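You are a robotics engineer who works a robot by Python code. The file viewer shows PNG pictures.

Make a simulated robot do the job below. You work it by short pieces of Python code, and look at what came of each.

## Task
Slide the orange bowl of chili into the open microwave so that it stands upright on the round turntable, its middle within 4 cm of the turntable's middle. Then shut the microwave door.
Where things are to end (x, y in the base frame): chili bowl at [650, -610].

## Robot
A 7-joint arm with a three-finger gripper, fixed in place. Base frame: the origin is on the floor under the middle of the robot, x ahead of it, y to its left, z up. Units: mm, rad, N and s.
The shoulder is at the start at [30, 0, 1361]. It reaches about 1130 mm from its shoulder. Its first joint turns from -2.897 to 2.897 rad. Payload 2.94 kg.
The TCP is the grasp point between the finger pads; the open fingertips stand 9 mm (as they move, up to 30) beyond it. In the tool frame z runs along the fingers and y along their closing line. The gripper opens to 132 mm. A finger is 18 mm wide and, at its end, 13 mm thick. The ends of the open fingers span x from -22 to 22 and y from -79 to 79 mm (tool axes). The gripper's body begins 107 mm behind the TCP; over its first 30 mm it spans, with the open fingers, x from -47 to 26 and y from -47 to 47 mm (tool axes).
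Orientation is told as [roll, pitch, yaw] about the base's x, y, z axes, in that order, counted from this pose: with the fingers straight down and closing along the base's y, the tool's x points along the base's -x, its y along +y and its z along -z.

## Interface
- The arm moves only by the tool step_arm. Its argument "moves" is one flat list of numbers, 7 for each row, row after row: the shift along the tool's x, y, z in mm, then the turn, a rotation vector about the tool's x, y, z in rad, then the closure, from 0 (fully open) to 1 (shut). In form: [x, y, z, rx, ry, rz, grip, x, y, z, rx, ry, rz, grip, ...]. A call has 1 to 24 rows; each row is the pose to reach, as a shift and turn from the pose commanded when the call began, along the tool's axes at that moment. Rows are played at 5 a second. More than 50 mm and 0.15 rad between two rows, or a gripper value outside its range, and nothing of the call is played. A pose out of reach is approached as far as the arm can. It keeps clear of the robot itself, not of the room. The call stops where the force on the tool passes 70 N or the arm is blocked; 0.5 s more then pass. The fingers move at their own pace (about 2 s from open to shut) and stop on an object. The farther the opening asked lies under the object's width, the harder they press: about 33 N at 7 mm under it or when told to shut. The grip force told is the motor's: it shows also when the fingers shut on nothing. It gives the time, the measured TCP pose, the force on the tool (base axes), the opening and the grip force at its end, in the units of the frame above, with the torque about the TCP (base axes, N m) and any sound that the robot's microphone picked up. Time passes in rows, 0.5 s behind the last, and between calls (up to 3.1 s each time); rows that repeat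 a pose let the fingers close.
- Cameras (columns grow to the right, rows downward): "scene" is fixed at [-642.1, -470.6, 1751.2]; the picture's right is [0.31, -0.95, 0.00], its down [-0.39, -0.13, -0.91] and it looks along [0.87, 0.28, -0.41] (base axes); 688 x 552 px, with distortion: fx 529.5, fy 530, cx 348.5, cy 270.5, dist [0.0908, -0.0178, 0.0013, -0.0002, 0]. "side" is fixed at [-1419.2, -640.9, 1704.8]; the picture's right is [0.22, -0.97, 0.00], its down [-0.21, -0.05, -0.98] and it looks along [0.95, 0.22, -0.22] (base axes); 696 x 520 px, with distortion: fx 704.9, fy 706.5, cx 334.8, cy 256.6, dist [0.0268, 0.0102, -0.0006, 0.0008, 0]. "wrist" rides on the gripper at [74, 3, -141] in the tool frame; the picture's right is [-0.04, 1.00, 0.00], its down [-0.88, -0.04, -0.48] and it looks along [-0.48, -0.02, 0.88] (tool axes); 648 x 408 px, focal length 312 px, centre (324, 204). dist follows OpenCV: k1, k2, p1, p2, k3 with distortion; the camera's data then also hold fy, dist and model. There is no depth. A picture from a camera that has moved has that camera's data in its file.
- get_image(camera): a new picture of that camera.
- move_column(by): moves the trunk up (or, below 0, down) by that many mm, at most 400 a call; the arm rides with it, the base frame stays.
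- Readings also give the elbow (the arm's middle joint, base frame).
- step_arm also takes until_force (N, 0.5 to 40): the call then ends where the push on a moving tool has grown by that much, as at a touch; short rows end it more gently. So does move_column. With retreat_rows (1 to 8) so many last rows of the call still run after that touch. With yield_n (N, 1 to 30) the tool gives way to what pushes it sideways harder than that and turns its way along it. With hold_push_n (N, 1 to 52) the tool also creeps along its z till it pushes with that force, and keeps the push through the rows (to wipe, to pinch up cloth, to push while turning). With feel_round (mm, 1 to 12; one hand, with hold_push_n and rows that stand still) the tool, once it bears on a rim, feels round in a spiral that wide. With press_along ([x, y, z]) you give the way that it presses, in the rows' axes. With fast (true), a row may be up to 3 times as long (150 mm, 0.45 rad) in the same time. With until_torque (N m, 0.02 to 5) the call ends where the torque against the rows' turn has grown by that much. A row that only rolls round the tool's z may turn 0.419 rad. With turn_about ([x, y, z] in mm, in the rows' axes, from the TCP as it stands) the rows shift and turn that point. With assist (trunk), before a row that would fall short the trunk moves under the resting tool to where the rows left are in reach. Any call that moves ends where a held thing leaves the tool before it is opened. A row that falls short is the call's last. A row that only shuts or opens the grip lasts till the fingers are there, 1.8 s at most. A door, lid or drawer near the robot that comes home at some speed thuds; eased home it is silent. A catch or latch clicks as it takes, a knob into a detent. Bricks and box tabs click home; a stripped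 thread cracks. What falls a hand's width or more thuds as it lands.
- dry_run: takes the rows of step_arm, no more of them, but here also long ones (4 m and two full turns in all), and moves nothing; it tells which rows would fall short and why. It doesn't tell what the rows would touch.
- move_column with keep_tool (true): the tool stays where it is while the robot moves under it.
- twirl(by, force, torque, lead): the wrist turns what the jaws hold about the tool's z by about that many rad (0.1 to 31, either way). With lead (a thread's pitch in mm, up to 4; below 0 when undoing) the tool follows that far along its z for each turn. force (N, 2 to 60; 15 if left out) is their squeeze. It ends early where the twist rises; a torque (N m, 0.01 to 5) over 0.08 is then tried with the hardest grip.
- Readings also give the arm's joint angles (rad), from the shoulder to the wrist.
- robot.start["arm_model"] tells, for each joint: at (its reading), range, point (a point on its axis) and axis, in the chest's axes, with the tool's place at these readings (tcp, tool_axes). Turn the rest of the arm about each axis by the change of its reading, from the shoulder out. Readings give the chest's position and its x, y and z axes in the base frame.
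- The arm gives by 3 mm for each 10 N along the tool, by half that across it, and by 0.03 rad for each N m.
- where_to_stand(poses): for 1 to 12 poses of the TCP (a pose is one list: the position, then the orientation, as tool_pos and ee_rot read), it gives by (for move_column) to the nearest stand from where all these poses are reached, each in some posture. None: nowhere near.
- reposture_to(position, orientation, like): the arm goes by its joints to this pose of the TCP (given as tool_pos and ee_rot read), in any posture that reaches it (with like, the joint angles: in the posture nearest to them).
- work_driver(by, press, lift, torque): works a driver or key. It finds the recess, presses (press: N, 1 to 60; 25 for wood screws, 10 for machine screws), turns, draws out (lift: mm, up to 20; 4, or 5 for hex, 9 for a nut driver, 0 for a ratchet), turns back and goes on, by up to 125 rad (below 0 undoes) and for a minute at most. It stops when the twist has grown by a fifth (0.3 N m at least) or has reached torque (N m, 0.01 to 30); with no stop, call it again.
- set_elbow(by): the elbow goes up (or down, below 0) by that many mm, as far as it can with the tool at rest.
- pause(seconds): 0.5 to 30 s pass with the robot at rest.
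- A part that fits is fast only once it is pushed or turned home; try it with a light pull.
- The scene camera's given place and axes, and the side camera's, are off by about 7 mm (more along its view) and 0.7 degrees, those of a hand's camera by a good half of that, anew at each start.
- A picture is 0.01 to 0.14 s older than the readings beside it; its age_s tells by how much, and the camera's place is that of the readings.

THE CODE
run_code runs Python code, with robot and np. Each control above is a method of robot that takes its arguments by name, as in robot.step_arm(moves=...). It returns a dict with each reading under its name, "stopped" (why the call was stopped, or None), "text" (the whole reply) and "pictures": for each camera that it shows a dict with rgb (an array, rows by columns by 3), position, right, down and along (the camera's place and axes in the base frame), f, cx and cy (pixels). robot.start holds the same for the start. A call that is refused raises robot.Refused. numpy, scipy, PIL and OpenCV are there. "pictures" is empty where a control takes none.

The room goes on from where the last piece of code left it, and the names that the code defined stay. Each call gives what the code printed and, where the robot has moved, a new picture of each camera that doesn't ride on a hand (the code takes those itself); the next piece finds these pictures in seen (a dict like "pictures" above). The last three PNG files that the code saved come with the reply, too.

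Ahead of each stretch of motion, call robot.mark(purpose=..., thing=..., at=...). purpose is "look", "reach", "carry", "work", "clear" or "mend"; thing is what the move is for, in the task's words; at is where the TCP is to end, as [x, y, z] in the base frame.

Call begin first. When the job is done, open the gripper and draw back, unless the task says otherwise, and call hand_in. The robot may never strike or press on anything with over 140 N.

Request:
begin()

```text
The code runs in /workdir/runs/start0.
clock: 0.0
tool_pos: [499.4, 11.8, 1640.3]
ee_rot: [-0.002, 0.002, 0.0]
force: [-0.3, -0.5, -0.6]
ft_torque: [0.0, -0.01, 0.0]
width: 132.2
finger_force: 0.0
joint angles: [-0.024, 0.024, 0.04, 1.349, 0.0, 1.724, 0.024]
elbow: [90.3, -1.1, 1806.2]
trunk travel left (down, up): [-425.0, 115.0]
chest position: [4.6, 1.4, 1360.6]
chest axes: [[1.0, 0.0, -0.0033], [0.0, 1.0, -0.001], [0.0033, 0.001, 1.0]]
at 0 s; pictures: scene, side
```

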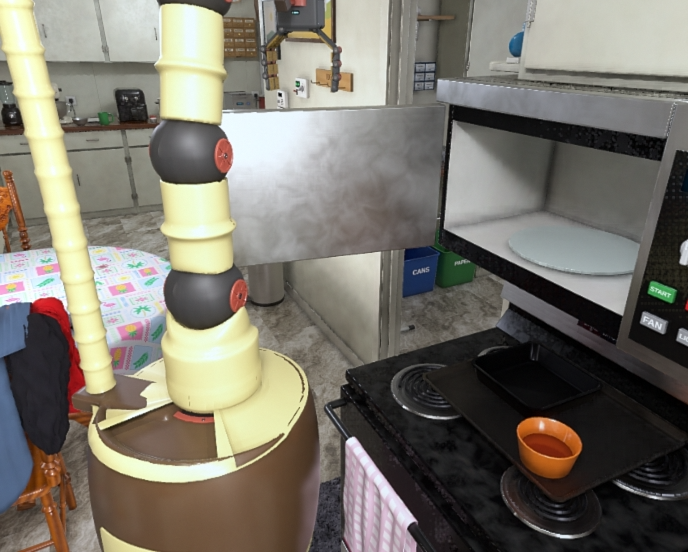

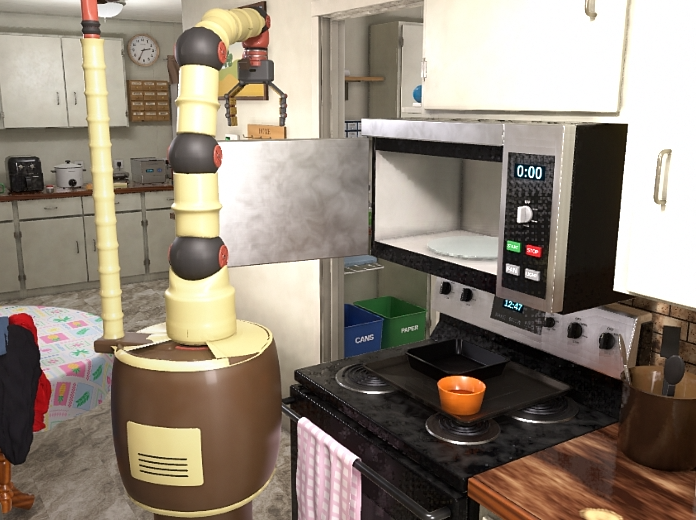

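```python
import json, os
from PIL import Image
s=robot.start
for k,v in s.items():
    if k!='pictures': print(k, v)
for k,p in s['pictures'].items():
    print(k,{a:(b if a!='rgb' else b.shape) for a,b in p.items()})
w=robot.get_image(camera='wrist')
print(w.keys())
for k,p in w['pictures'].items():
    print(k,{a:(b if a!='rgb' else b.shape) for a,b in p.items()})
def save(p,name,box=None,sc=2):
    im=Image.fromarray(p['rgb'] if isinstance(p,dict) else p)
    if box: im=im.crop(box)
    im=im.resize((int(im.width*sc),int(im.height*sc)),Image.LANCZOS); im.save(name)
P0=dict(s['pictures']); P0['wrist']=w['pictures']['wrist']
save(P0['scene'],'a.png',sc=2);save(P0['side'],'b.png',sc=2);save(P0['wrist'],'c.png',sc=2)
```

```text
stopped None
text clock: 0.0
tool_pos: [499.4, 11.8, 1640.3]
ee_rot: [-0.002, 0.002, 0.0]
force: [-0.3, -0.5, -0.6]
ft_torque: [0.0, -0.01, 0.0]
width: 132.2
finger_force: 0.0
joint angles: [-0.024, 0.024, 0.04, 1.349, 0.0, 1.724, 0.024]
elbow: [90.3, -1.1, 1806.2]
trunk travel left (down, up): [-425.0, 115.0]
chest position: [4.6, 1.4, 1360.6]
chest axes: [[1.0, 0.0, -0.0033], [0.0, 1.0, -0.001], [0.0033, 0.001, 1.0]]
clock 0.0
tool_pos [499.4, 11.8, 1640.3]
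ee_rot [-0.002, 0.002, 0.0]
force [-0.3, -0.5, -0.6]
ft_torque [0.0, -0.01, 0.0]
width 132.2
finger_force 0.0
joint angles [-0.024, 0.024, 0.04, 1.349, 0.0, 1.724, 0.024]
elbow [90.3, -1.1, 1806.2]
trunk travel left (down, up) [-425.0, 115.0]
chest position [4.6, 1.4, 1360.6]
chest axes [[1.0, 0.0, -0.0033], [0.0, 1.0, -0.001], [0.0033, 0.001, 1.0]]
arm_model {'at': [-0.02374, 0.02478, 0.03962, 1.35001, -0.00017, 1.72473, 0.02374], 'range': [[-2.86234, 2.86234], [-1.46608, 2.05949], [-0.45379, 1.65806], [0.03491, 2.56563], [-2.86234, 2.86234], [-2.00713, 2.00713], [-3.00197, 3.00197]], 'point': [[26.1, -1.2, -176.8], [25.5, -1.4, 1.2], [30.3, -1.5, 224.7], [85.5, -0.4, 445.3], [209.2, 2.5, 507.4], [486.3, 9.1, 552.0], [486.7, 9.1, 482.0]], 'axis': [[0.0033, 0.001, -1.0], [-0.0238, 0.9997, 0.0009], [-0.0238, 0.9997, 0.0009], [-0.0238, 0.9997, 0.0009], [0.987, 0.0233, 0.159], [-0.0237, 0.9997, 0.0008], [0.0057, 0.001, -1.0]], 'slides': [False, False, False, False, False, False, False], 'tcp': [487.8, 9.3, 284.0], 'tool_axes': [[-1.0, 0.0, -0.0057], [0.0, 1.0, 0.001], [0.0057, 0.001, -1.0]]}
scene {'position': array([-642.1, -470.6, 1751.2]), 'right': array([ 0.3111, -0.9504,  0.    ]), 'down': array([-0.3906, -0.1278, -0.9116]), 'along': array([ 0.8664,  0.2836, -0.411 ]), 'f': 529.5, 'cx': 348.5, 'cy': 270.5, 'fy': 530.0, 'dist': array([ 0.0908, -0.0178,  0.0013, -0.0002,  0.    ]), 'model': 'radial', 'age_s': 0.086, 'rgb': (552, 688, 3)}
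wrist {'position': array([ 423.2,   15.3, 1781.1]), 'right': array([ 0.0441,  0.9991, -0.0015]), 'down': array([ 0.8794, -0.0381,  0.4745]), 'along': array([ 0.474 , -0.0223, -0.8802]), 'f': 311.9, 'cx': 324.0, 'cy': 204.0, 'age_s': 0.034, 'rgb': (408, 648, 3)}
side {'position': array([-1419.2,  -640.9,  1704.8]), 'right': array([ 0.2244, -0.9745,  0.    ]), 'down': array([-0.2142, -0.0493, -0.9755]), 'along': array([ 0.9507,  0.2189, -0.2198]), 'f': 704.9, 'cx': 334.8, 'cy': 256.6, 'fy': 706.5, 'dist': array([ 0.0268,  0.0102, -0.0006,  0.0008,  0.    ]), 'model': 'radial', 'age_s': 0.079, 'rgb': (520, 696, 3)}
dict_keys(['stopped', 'text', 'taken', 'pictures'])
wrist {'position': array([ 423.2,   15.3, 1781.1]), 'right': array([ 0.0441,  0.9991, -0.0015]), 'down': array([ 0.8794, -0.0381,  0.4745]), 'along': array([ 0.474 , -0.0223, -0.8802]), 'f': 311.9, 'cx': 324.0, 'cy': 204.0, 'age_s': 0.034, 'rgb': (408, 648, 3)}
at 0 s; pictures: a.png, b.png, c.png
```

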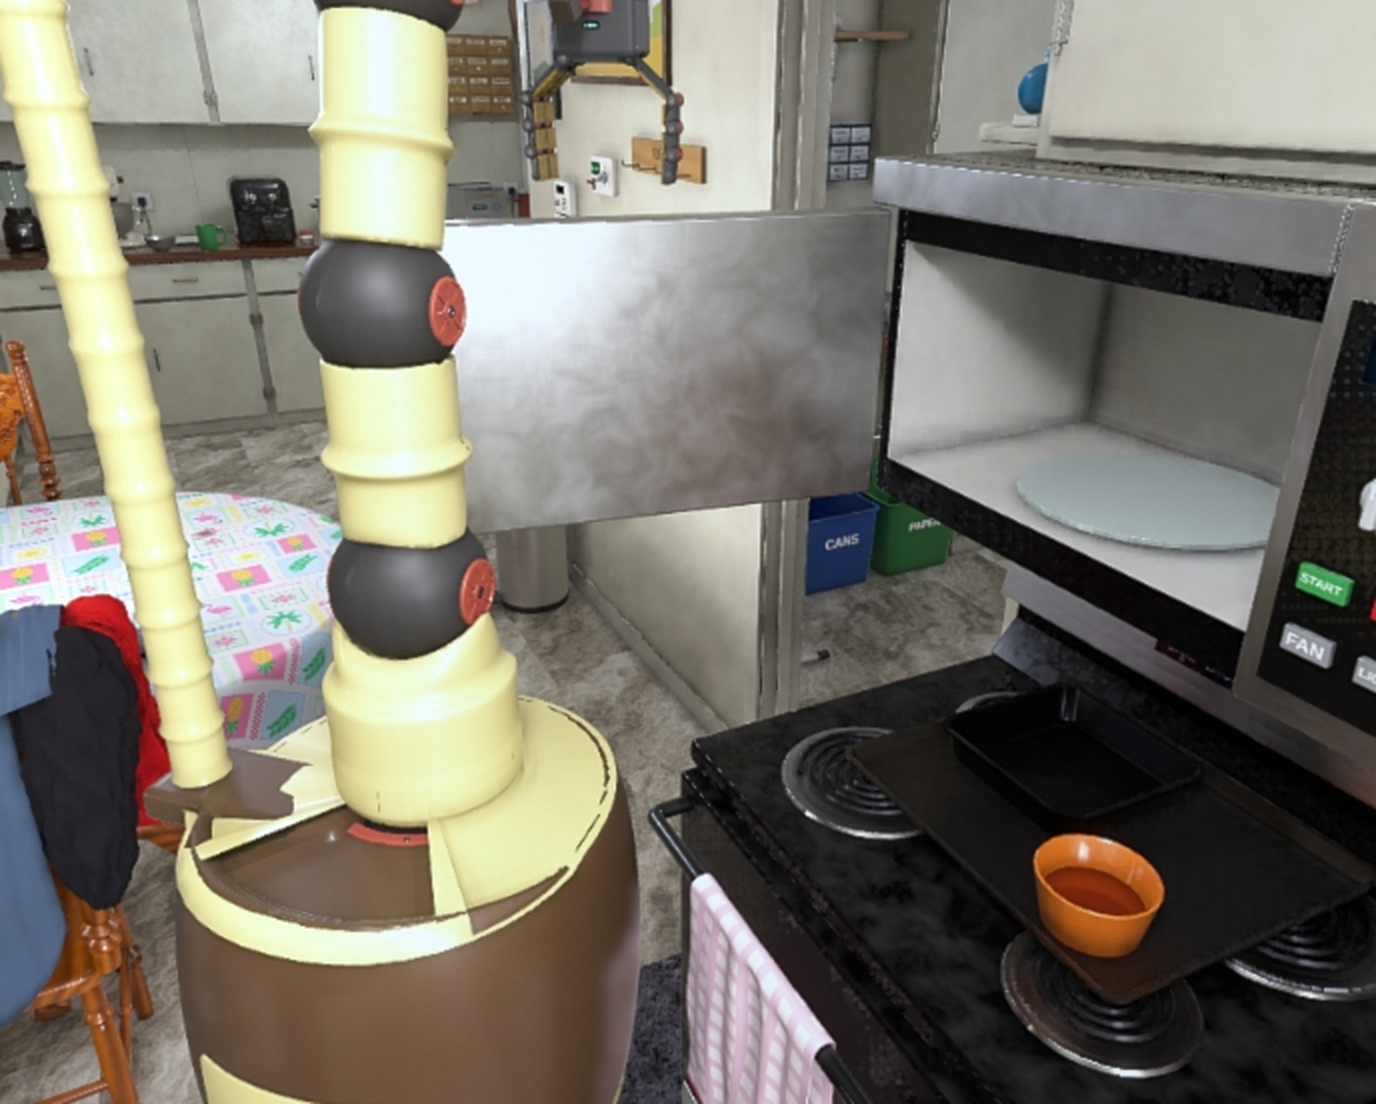

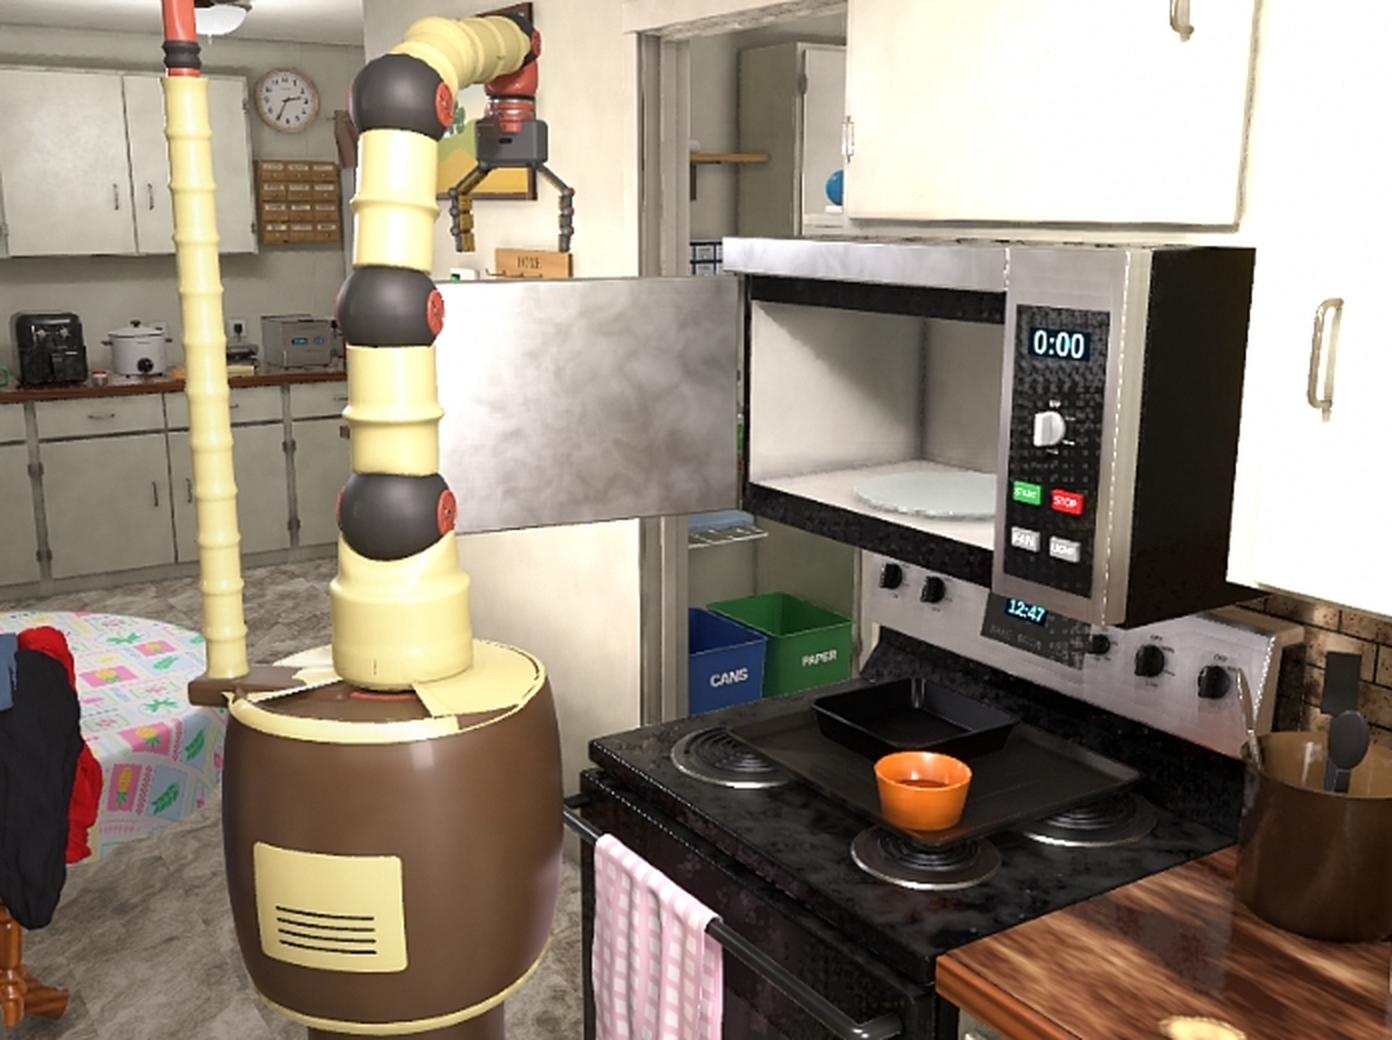

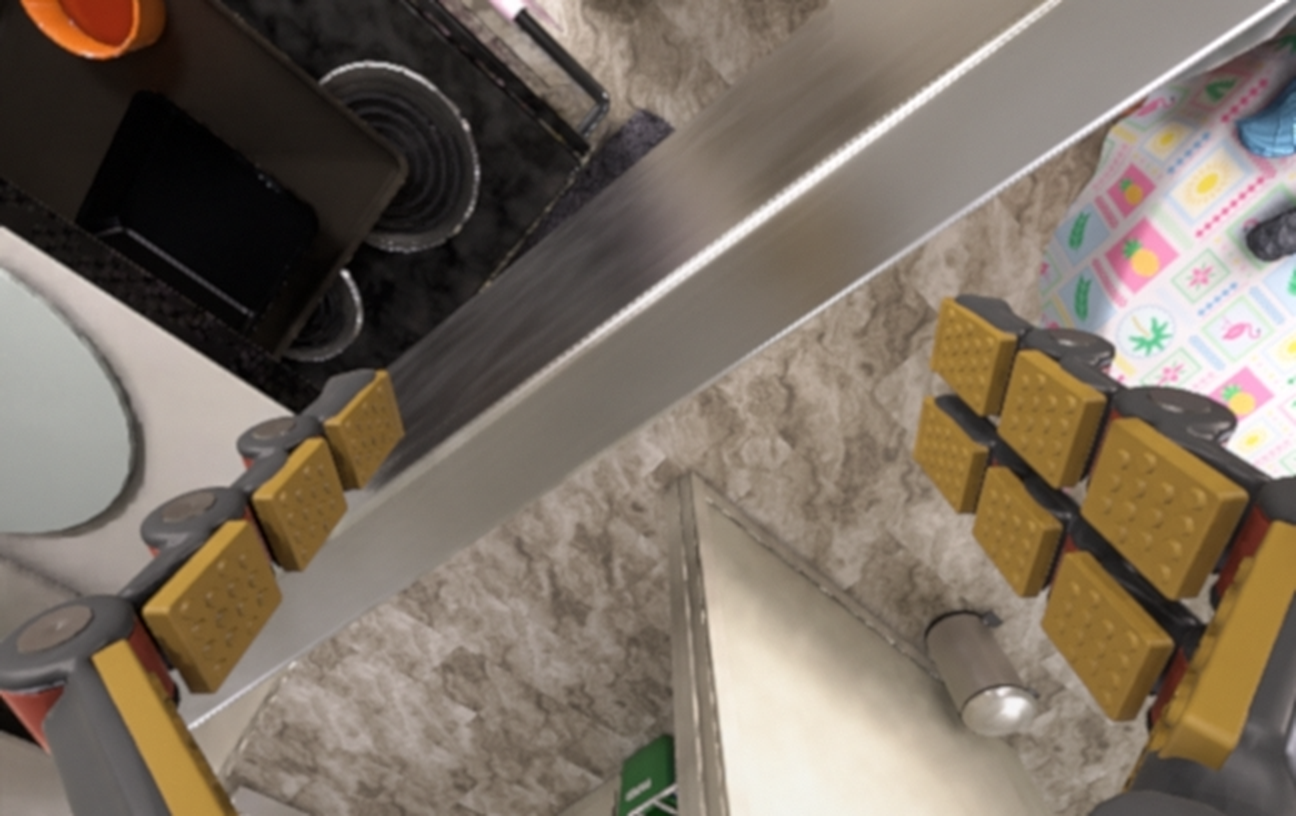

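```python
import cv2
from PIL import ImageDraw
from scipy.spatial.transform import Rotation as Rot
def K(p): return np.array([[p['f'],0,p['cx']],[0,p.get('fy',p['f']),p['cy']],[0,0,1.]])
def Rc(p):
    R=np.array([p['right'],p['down'],p['along']],float); U,_,V=np.linalg.svd(R); return U@V
def ray(p,uv):
    d=np.array(p.get('dist',np.zeros(5)),float)
    x=cv2.undistortPoints(np.array([[uv]],float),K(p),d)[0,0]
    v=Rc(p).T@np.array([x[0],x[1],1.]); return np.array(p['position'],float), v/np.linalg.norm(v)
def proj(p,X):
    X=np.atleast_2d(np.array(X,float)); Xc=(X-p['position'])@Rc(p).T
    d=np.array(p.get('dist',np.zeros(5)),float)
    return cv2.projectPoints(Xc,np.zeros(3),np.zeros(3),K(p),d)[0][:,0]
def tri(*obs):
    A=np.zeros((3,3));b=np.zeros(3)
    for p,uv in obs:
        o,v=ray(p,uv);M=np.eye(3)-np.outer(v,v);A+=M;b+=M@o
    X=np.linalg.solve(A,b)
    return X,[np.round(proj(p,X)[0]-uv,1) for p,uv in obs]
def onz(p,uv,z):
    o,v=ray(p,uv);return o+v*(z-o[2])/v[2]
def crop(p,name,box,sc=6,gamma=1.0,grid=10,pts=None):
    a=p['rgb'].astype(float)/255; a=(a**gamma*255).astype(np.uint8)
    im=Image.fromarray(a).crop(box); im=im.resize((im.width*sc,im.height*sc),Image.BICUBIC)
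    d=ImageDraw.Draw(im)
    for x in range((box[0]//grid+1)*grid,box[2],grid):
        X=(x-box[0]+.5)*sc; d.line([X,0,X,8],fill=(255,255,0)); d.text((X-8,10),str(x),fill=(0,255,255))
    for y in range((box[1]//grid+1)*grid,box[3],grid):
        Y=(y-box[1]+.5)*sc; d.line([0,Y,8,Y],fill=(255,255,0)); d.text((10,Y-5),str(y),fill=(0,255,255))
    if pts is not None:
        for q in proj(p,pts):
            X=(q[0]-box[0]+.5)*sc;Y=(q[1]-box[1]+.5)*sc; d.ellipse([X-1.5,Y-1.5,X+1.5,Y+1.5],fill=(0,255,0))
    im.save(name)
crop(P0['scene'],'a.png',(480,380,620,520),8,0.6)
crop(P0['side'],'b.png',(400,330,540,460),8,0.6)
crop(P0['wrist'],'c.png',(0,0,240,200),5,0.6)
```

```text
at 0 s; pictures: a.png, b.png, c.png
```

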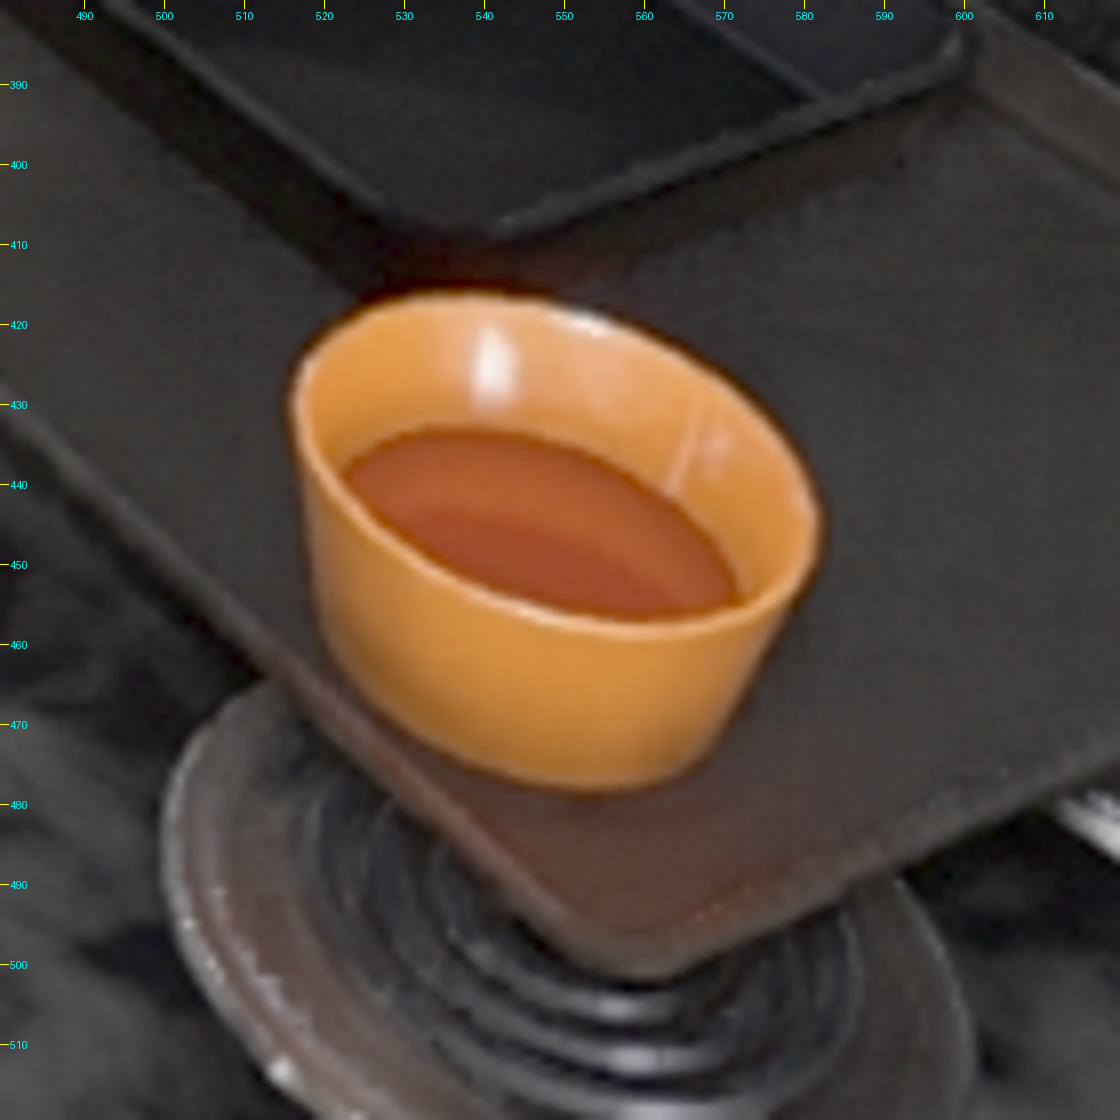

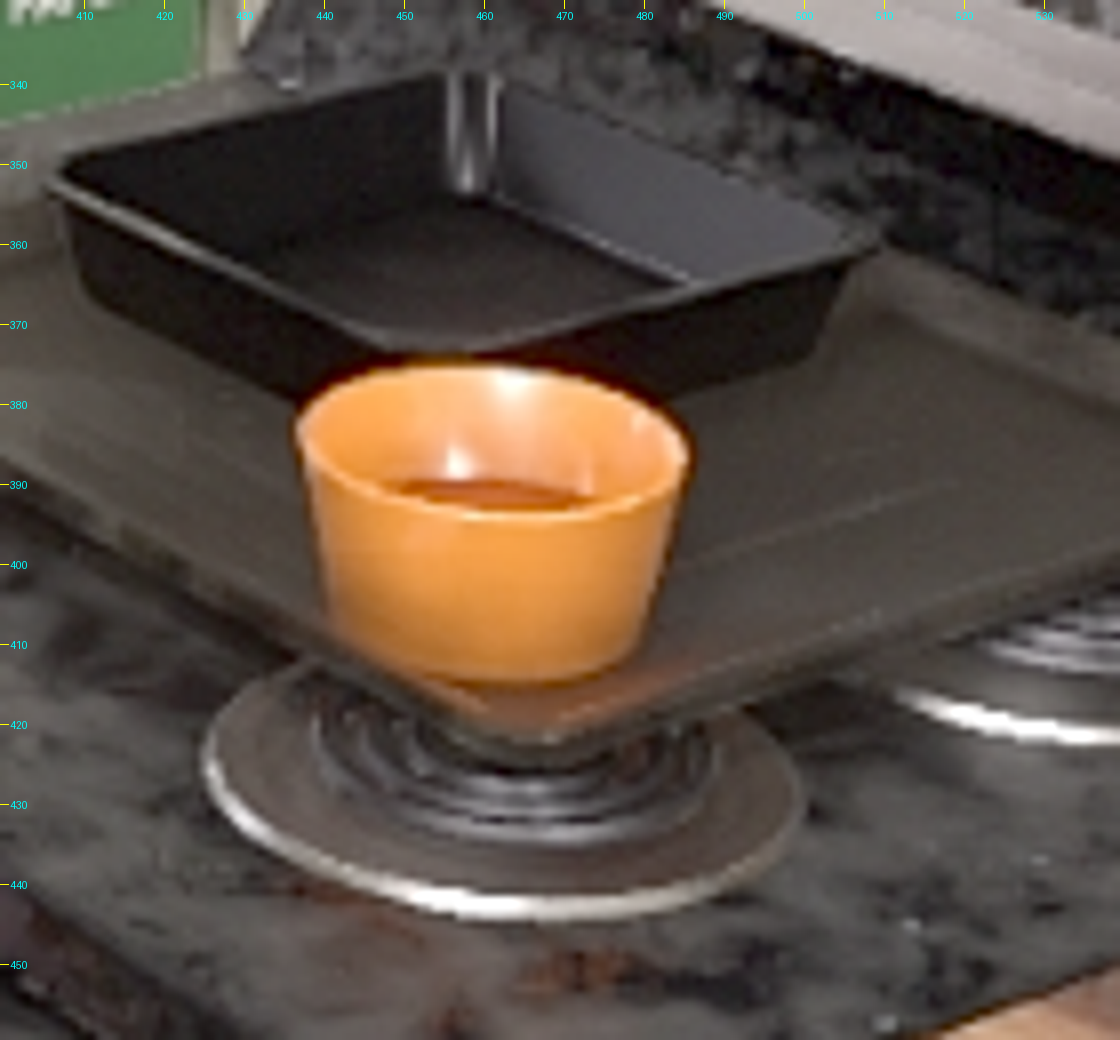

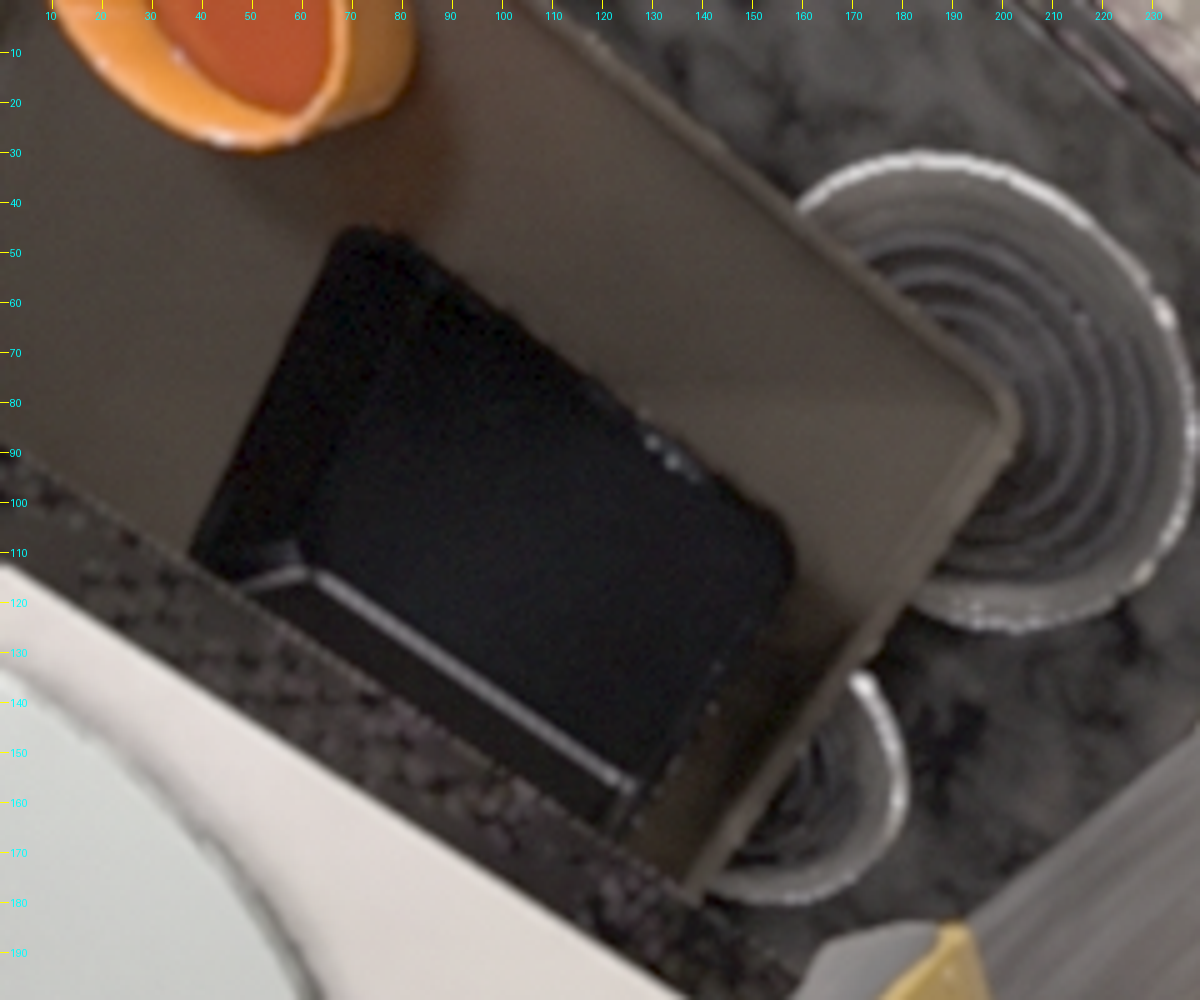

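```python
crop(P0['scene'],'a.png',(420,60,688,380),4,0.7,20)
crop(P0['side'],'b.png',(345,105,645,325),4,0.7,20)
```

```text
at 0 s; pictures: a.png, b.png
```

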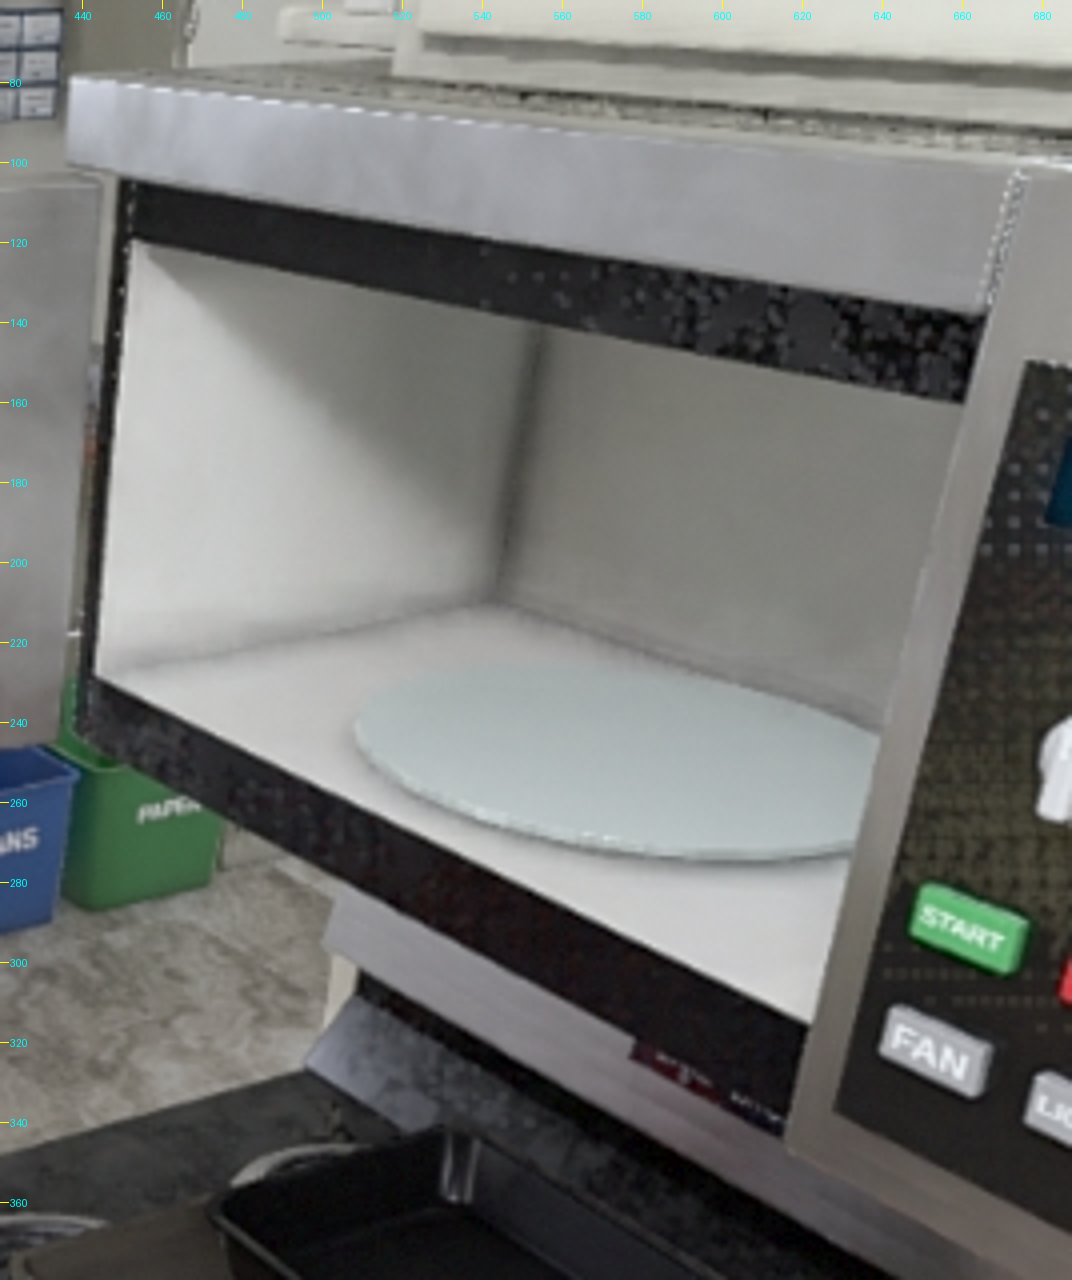

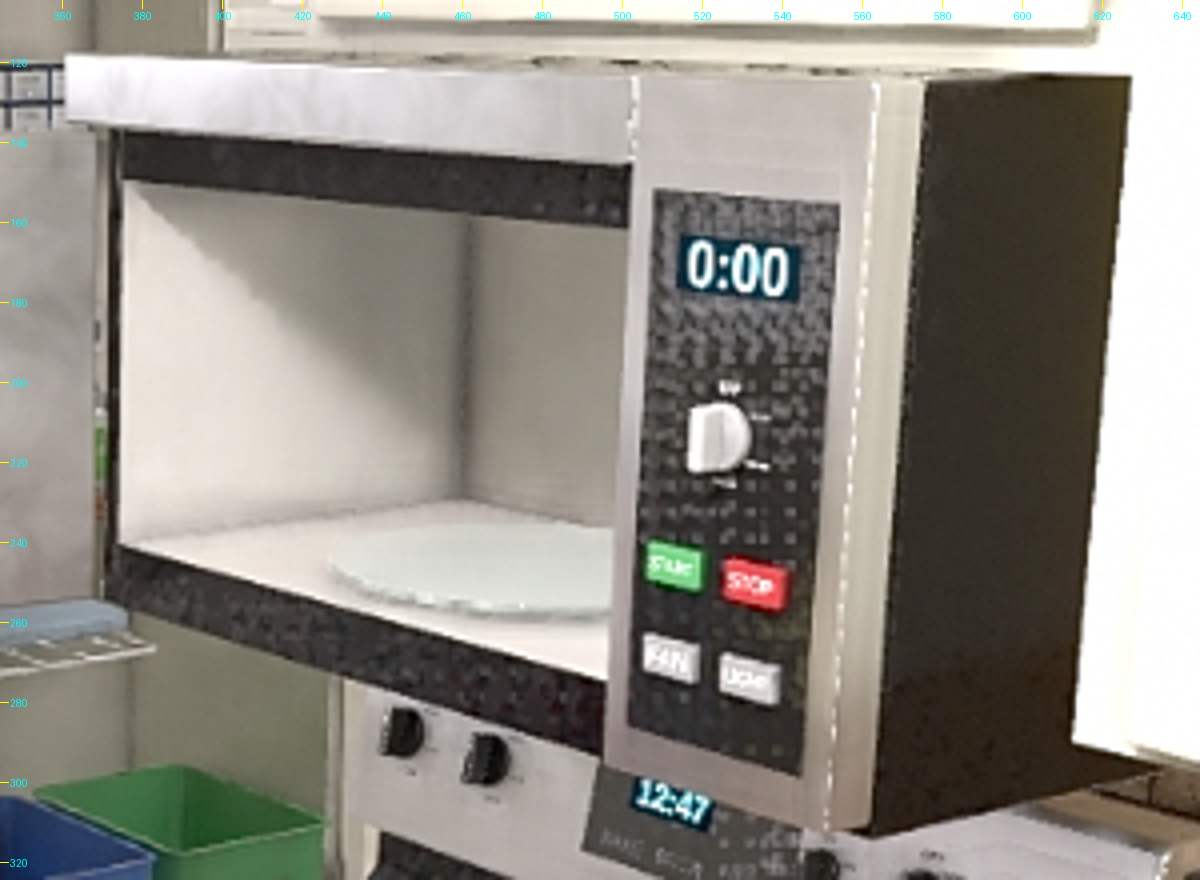

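```python
np.set_printoptions(precision=1,suppress=True,linewidth=160)
S,D,W=P0['scene'],P0['side'],P0['wrist']
pts={
'cav_bl':[(S,(443.3,228)),(D,(374,240))],
'cav_tl':[(S,(452.3,119.3)),(D,(375.3,149.3))],
'cav_back_bl':[(S,(543,210)),(D,(459.5,229.5))],
'top_l':[(S,(437,78)),(D,(361,118.3))],
'top_l_low':[(S,(436,100)),(D,(361,134.5))],
'panel_tl':[(S,(675.5,149.5)),(D,(507.7,151.5))],
'panel_bl':[(S,(628,336.5)),(D,(501,286))],
'panel_out_bl':[(S,(616,346)),(D,(495.5,295))],
'start':[(S,(660.5,292)),(D,(512.5,246.3))],
'fan':[(S,(652,322.5)),(D,(511.5,269.3))],
'door_bot_h':[(S,(434,245.5)),(D,(367.5,254))],
'bowl':[(S,(549,437.5)),(D,(461,384.5))],
'tray_fl':[(S,(424,375)),(D,(365,364)),(W,(203,82))],
'pan_bl':[(S,(533,359.5)),(D,(458,353)),(W,(125,157))],
'tray_fr':[(S,(559,501)),(D,(466,424))],
'stove_fl':[(S,(346,371)),(D,(294,372)),(W,(293,79))],
}
for k,o in pts.items():
    X,r=tri(*o);print(k,X,r)
crop(S,'a.png',(320,320,560,460),5,0.6)
crop(D,'b.png',(270,310,470,440),6,0.6)
crop(W,'c.png',(160,0,400,160),5,0.6)
```

```text
cav_bl [ 672.9 -290.9 1281.9] [array([-3.3,  0.7]), array([ 2.7, -0.7])]
cav_tl [ 611.4 -300.3 1562.1] [array([-3.2,  1.6]), array([ 2.4, -1.3])]
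cav_back_bl [ 873.8 -534.7 1290.3] [array([-2.3,  1.4]), array([ 1.8, -1.3])]
top_l [ 570.2 -265.7 1651. ] [array([-3.5,  2. ]), array([ 2.5, -1.5])]
top_l_low [ 591.1 -262.8 1604.7] [array([-3.7,  1.7]), array([ 2.7, -1.3])]
panel_tl [ 215.9 -661.8 1590. ] [array([-2.3,  2.6]), array([ 1. , -1.6])]
panel_bl [ 247.2 -667.  1273. ] [array([-4. ,  1.9]), array([ 2.4, -1.7])]
panel_out_bl [ 255.7 -655.1 1247.3] [array([-3.6,  1.6]), array([ 2.2, -1.4])]
start [ 206.9 -686.1 1378.2] [array([-3.9,  2.3]), array([ 2. , -1.8])]
fan [ 212.5 -687.1 1322.8] [array([-3.7,  2. ]), array([ 2. , -1.6])]
door_bot_h [ 643.4 -275.5 1243. ] [array([-2.9,  0.4]), array([ 2.4, -0.5])]
bowl [ 294.6 -582.5  994.9] [array([-3.5,  0.7]), array([ 2.5, -0.9])]
tray_fl [ 510.9 -294.8  938.4] [array([-1.7, -1.1]), array([2.3, 0.4]), array([ 0.8, -0.7])]
pan_bl [ 697.8 -560.   929.2] [array([-1.9, -2.4]), array([ 3.9, -0.2]), array([ 2.9, -2.2])]
tray_fr [ 193.2 -603.3  937.3] [array([-4.6,  0.8]), array([ 3.3, -1.1])]
stove_fl [521.4 -73.9 891. ] [array([-2.9,  0.2]), array([ 2.4, -0.2]), array([-0.3,  0.3])]
at 0 s; pictures: a.png, b.png, c.png
```

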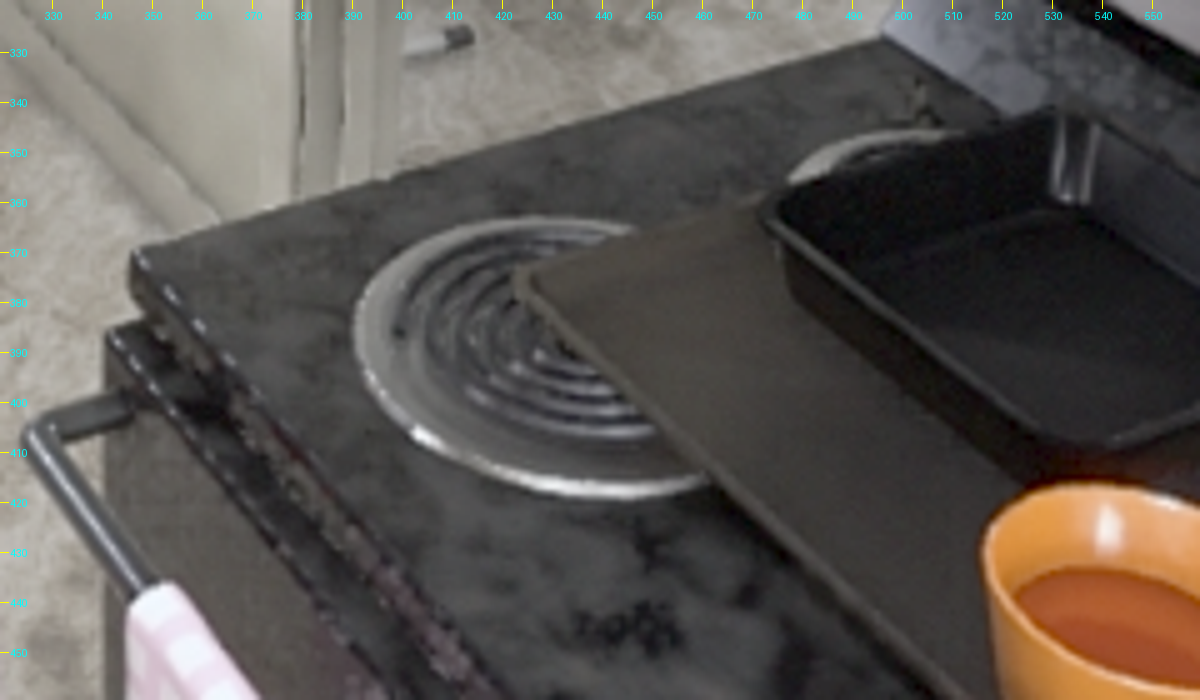

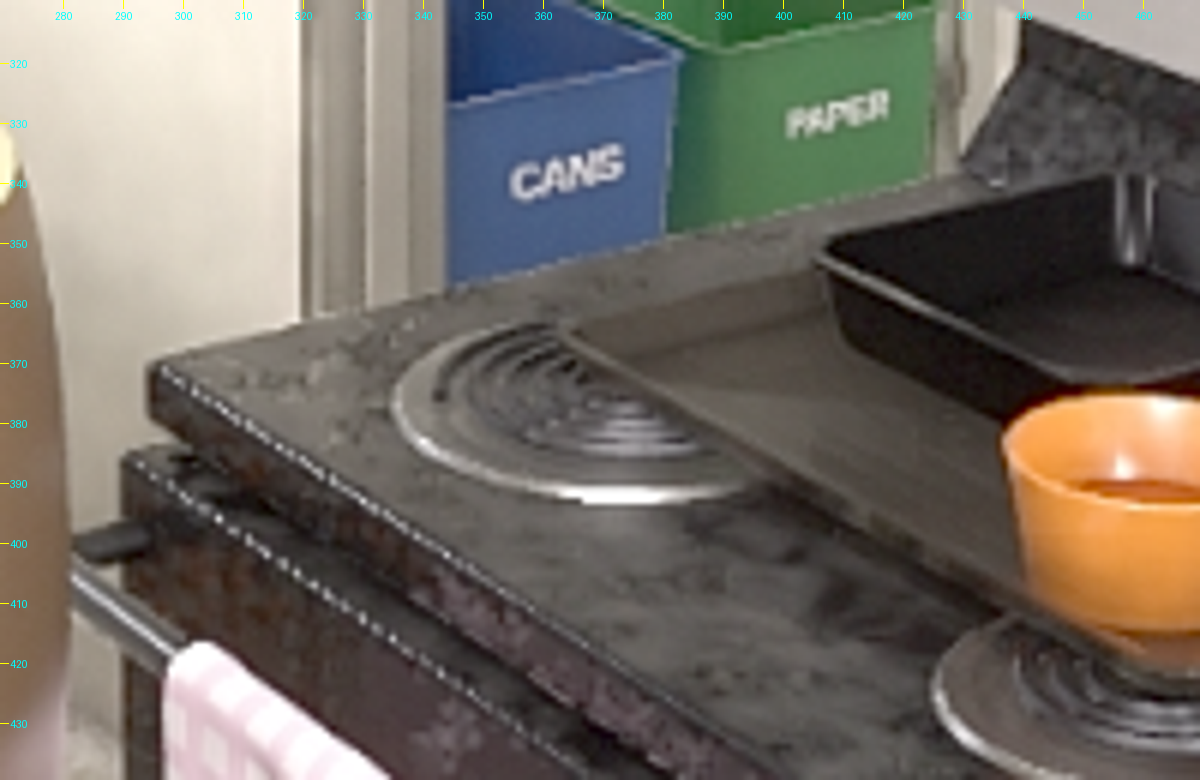

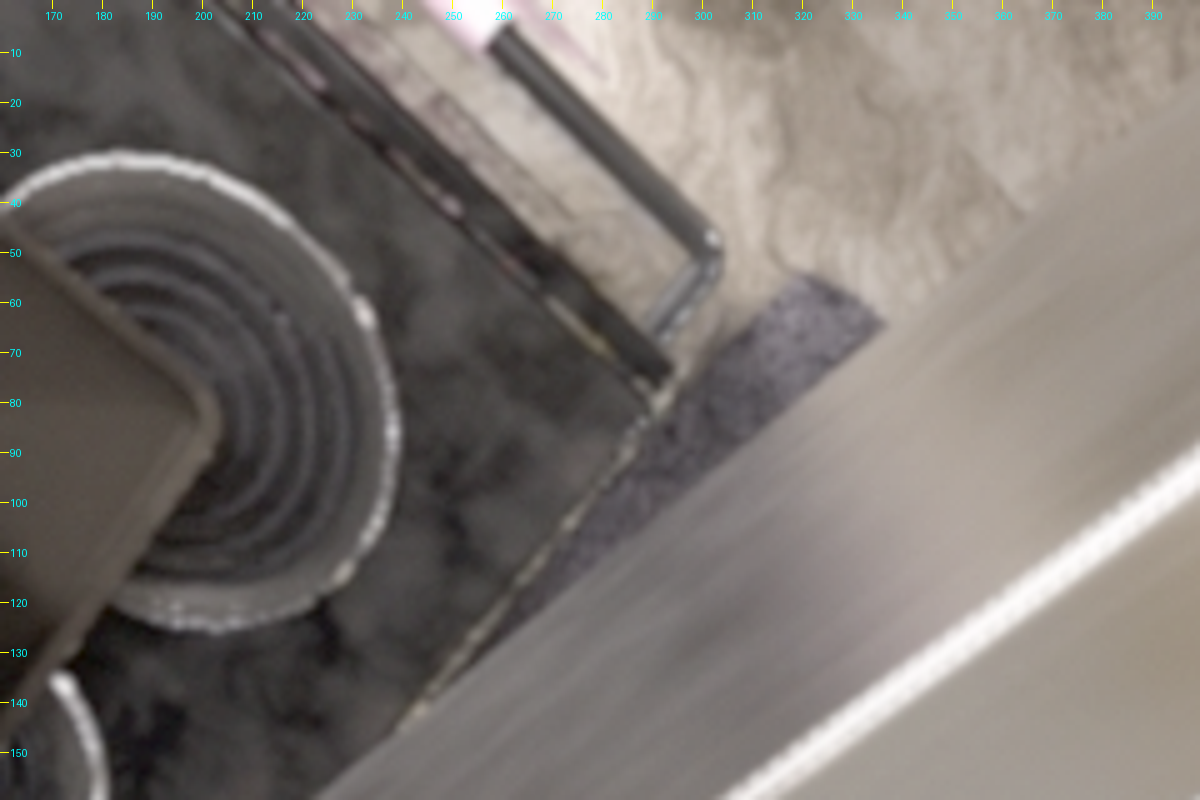

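```python
am=s['arm_model']
C0=np.array(s['chest position']);CA=np.array(s['chest axes'])
JP=np.array([C0+CA.T@np.array(q) for q in am['point']]);print(JP, C0+CA.T@np.array(am['tcp']))
tcp=np.array(s['tool_pos'])
tips=[tcp+[0,y,-9] for y in(-66,66,-79,79)]+[tcp+[0,0,107]]
crop(S,'a.png',(130,0,380,340),4,0.8,20,pts=np.vstack([JP,tips]))
crop(D,'b.png',(150,0,320,290),4,0.8,20,pts=np.vstack([JP,tips]))
crop(W,'c.png',(0,100,200,408),4,1.2,20)
```

```text
[[  30.1    0.  1183.7]
 [  30.1    0.  1361.7]
 [  35.6    0.1 1585.2]
 [  91.6    1.4 1805.6]
 [ 215.5    4.4 1867.3]
 [ 492.7   11.1 1911. ]
 [ 492.9   11.  1841. ]] [ 493.3   11.  1643. ]
at 0 s; pictures: a.png, b.png, c.png
```

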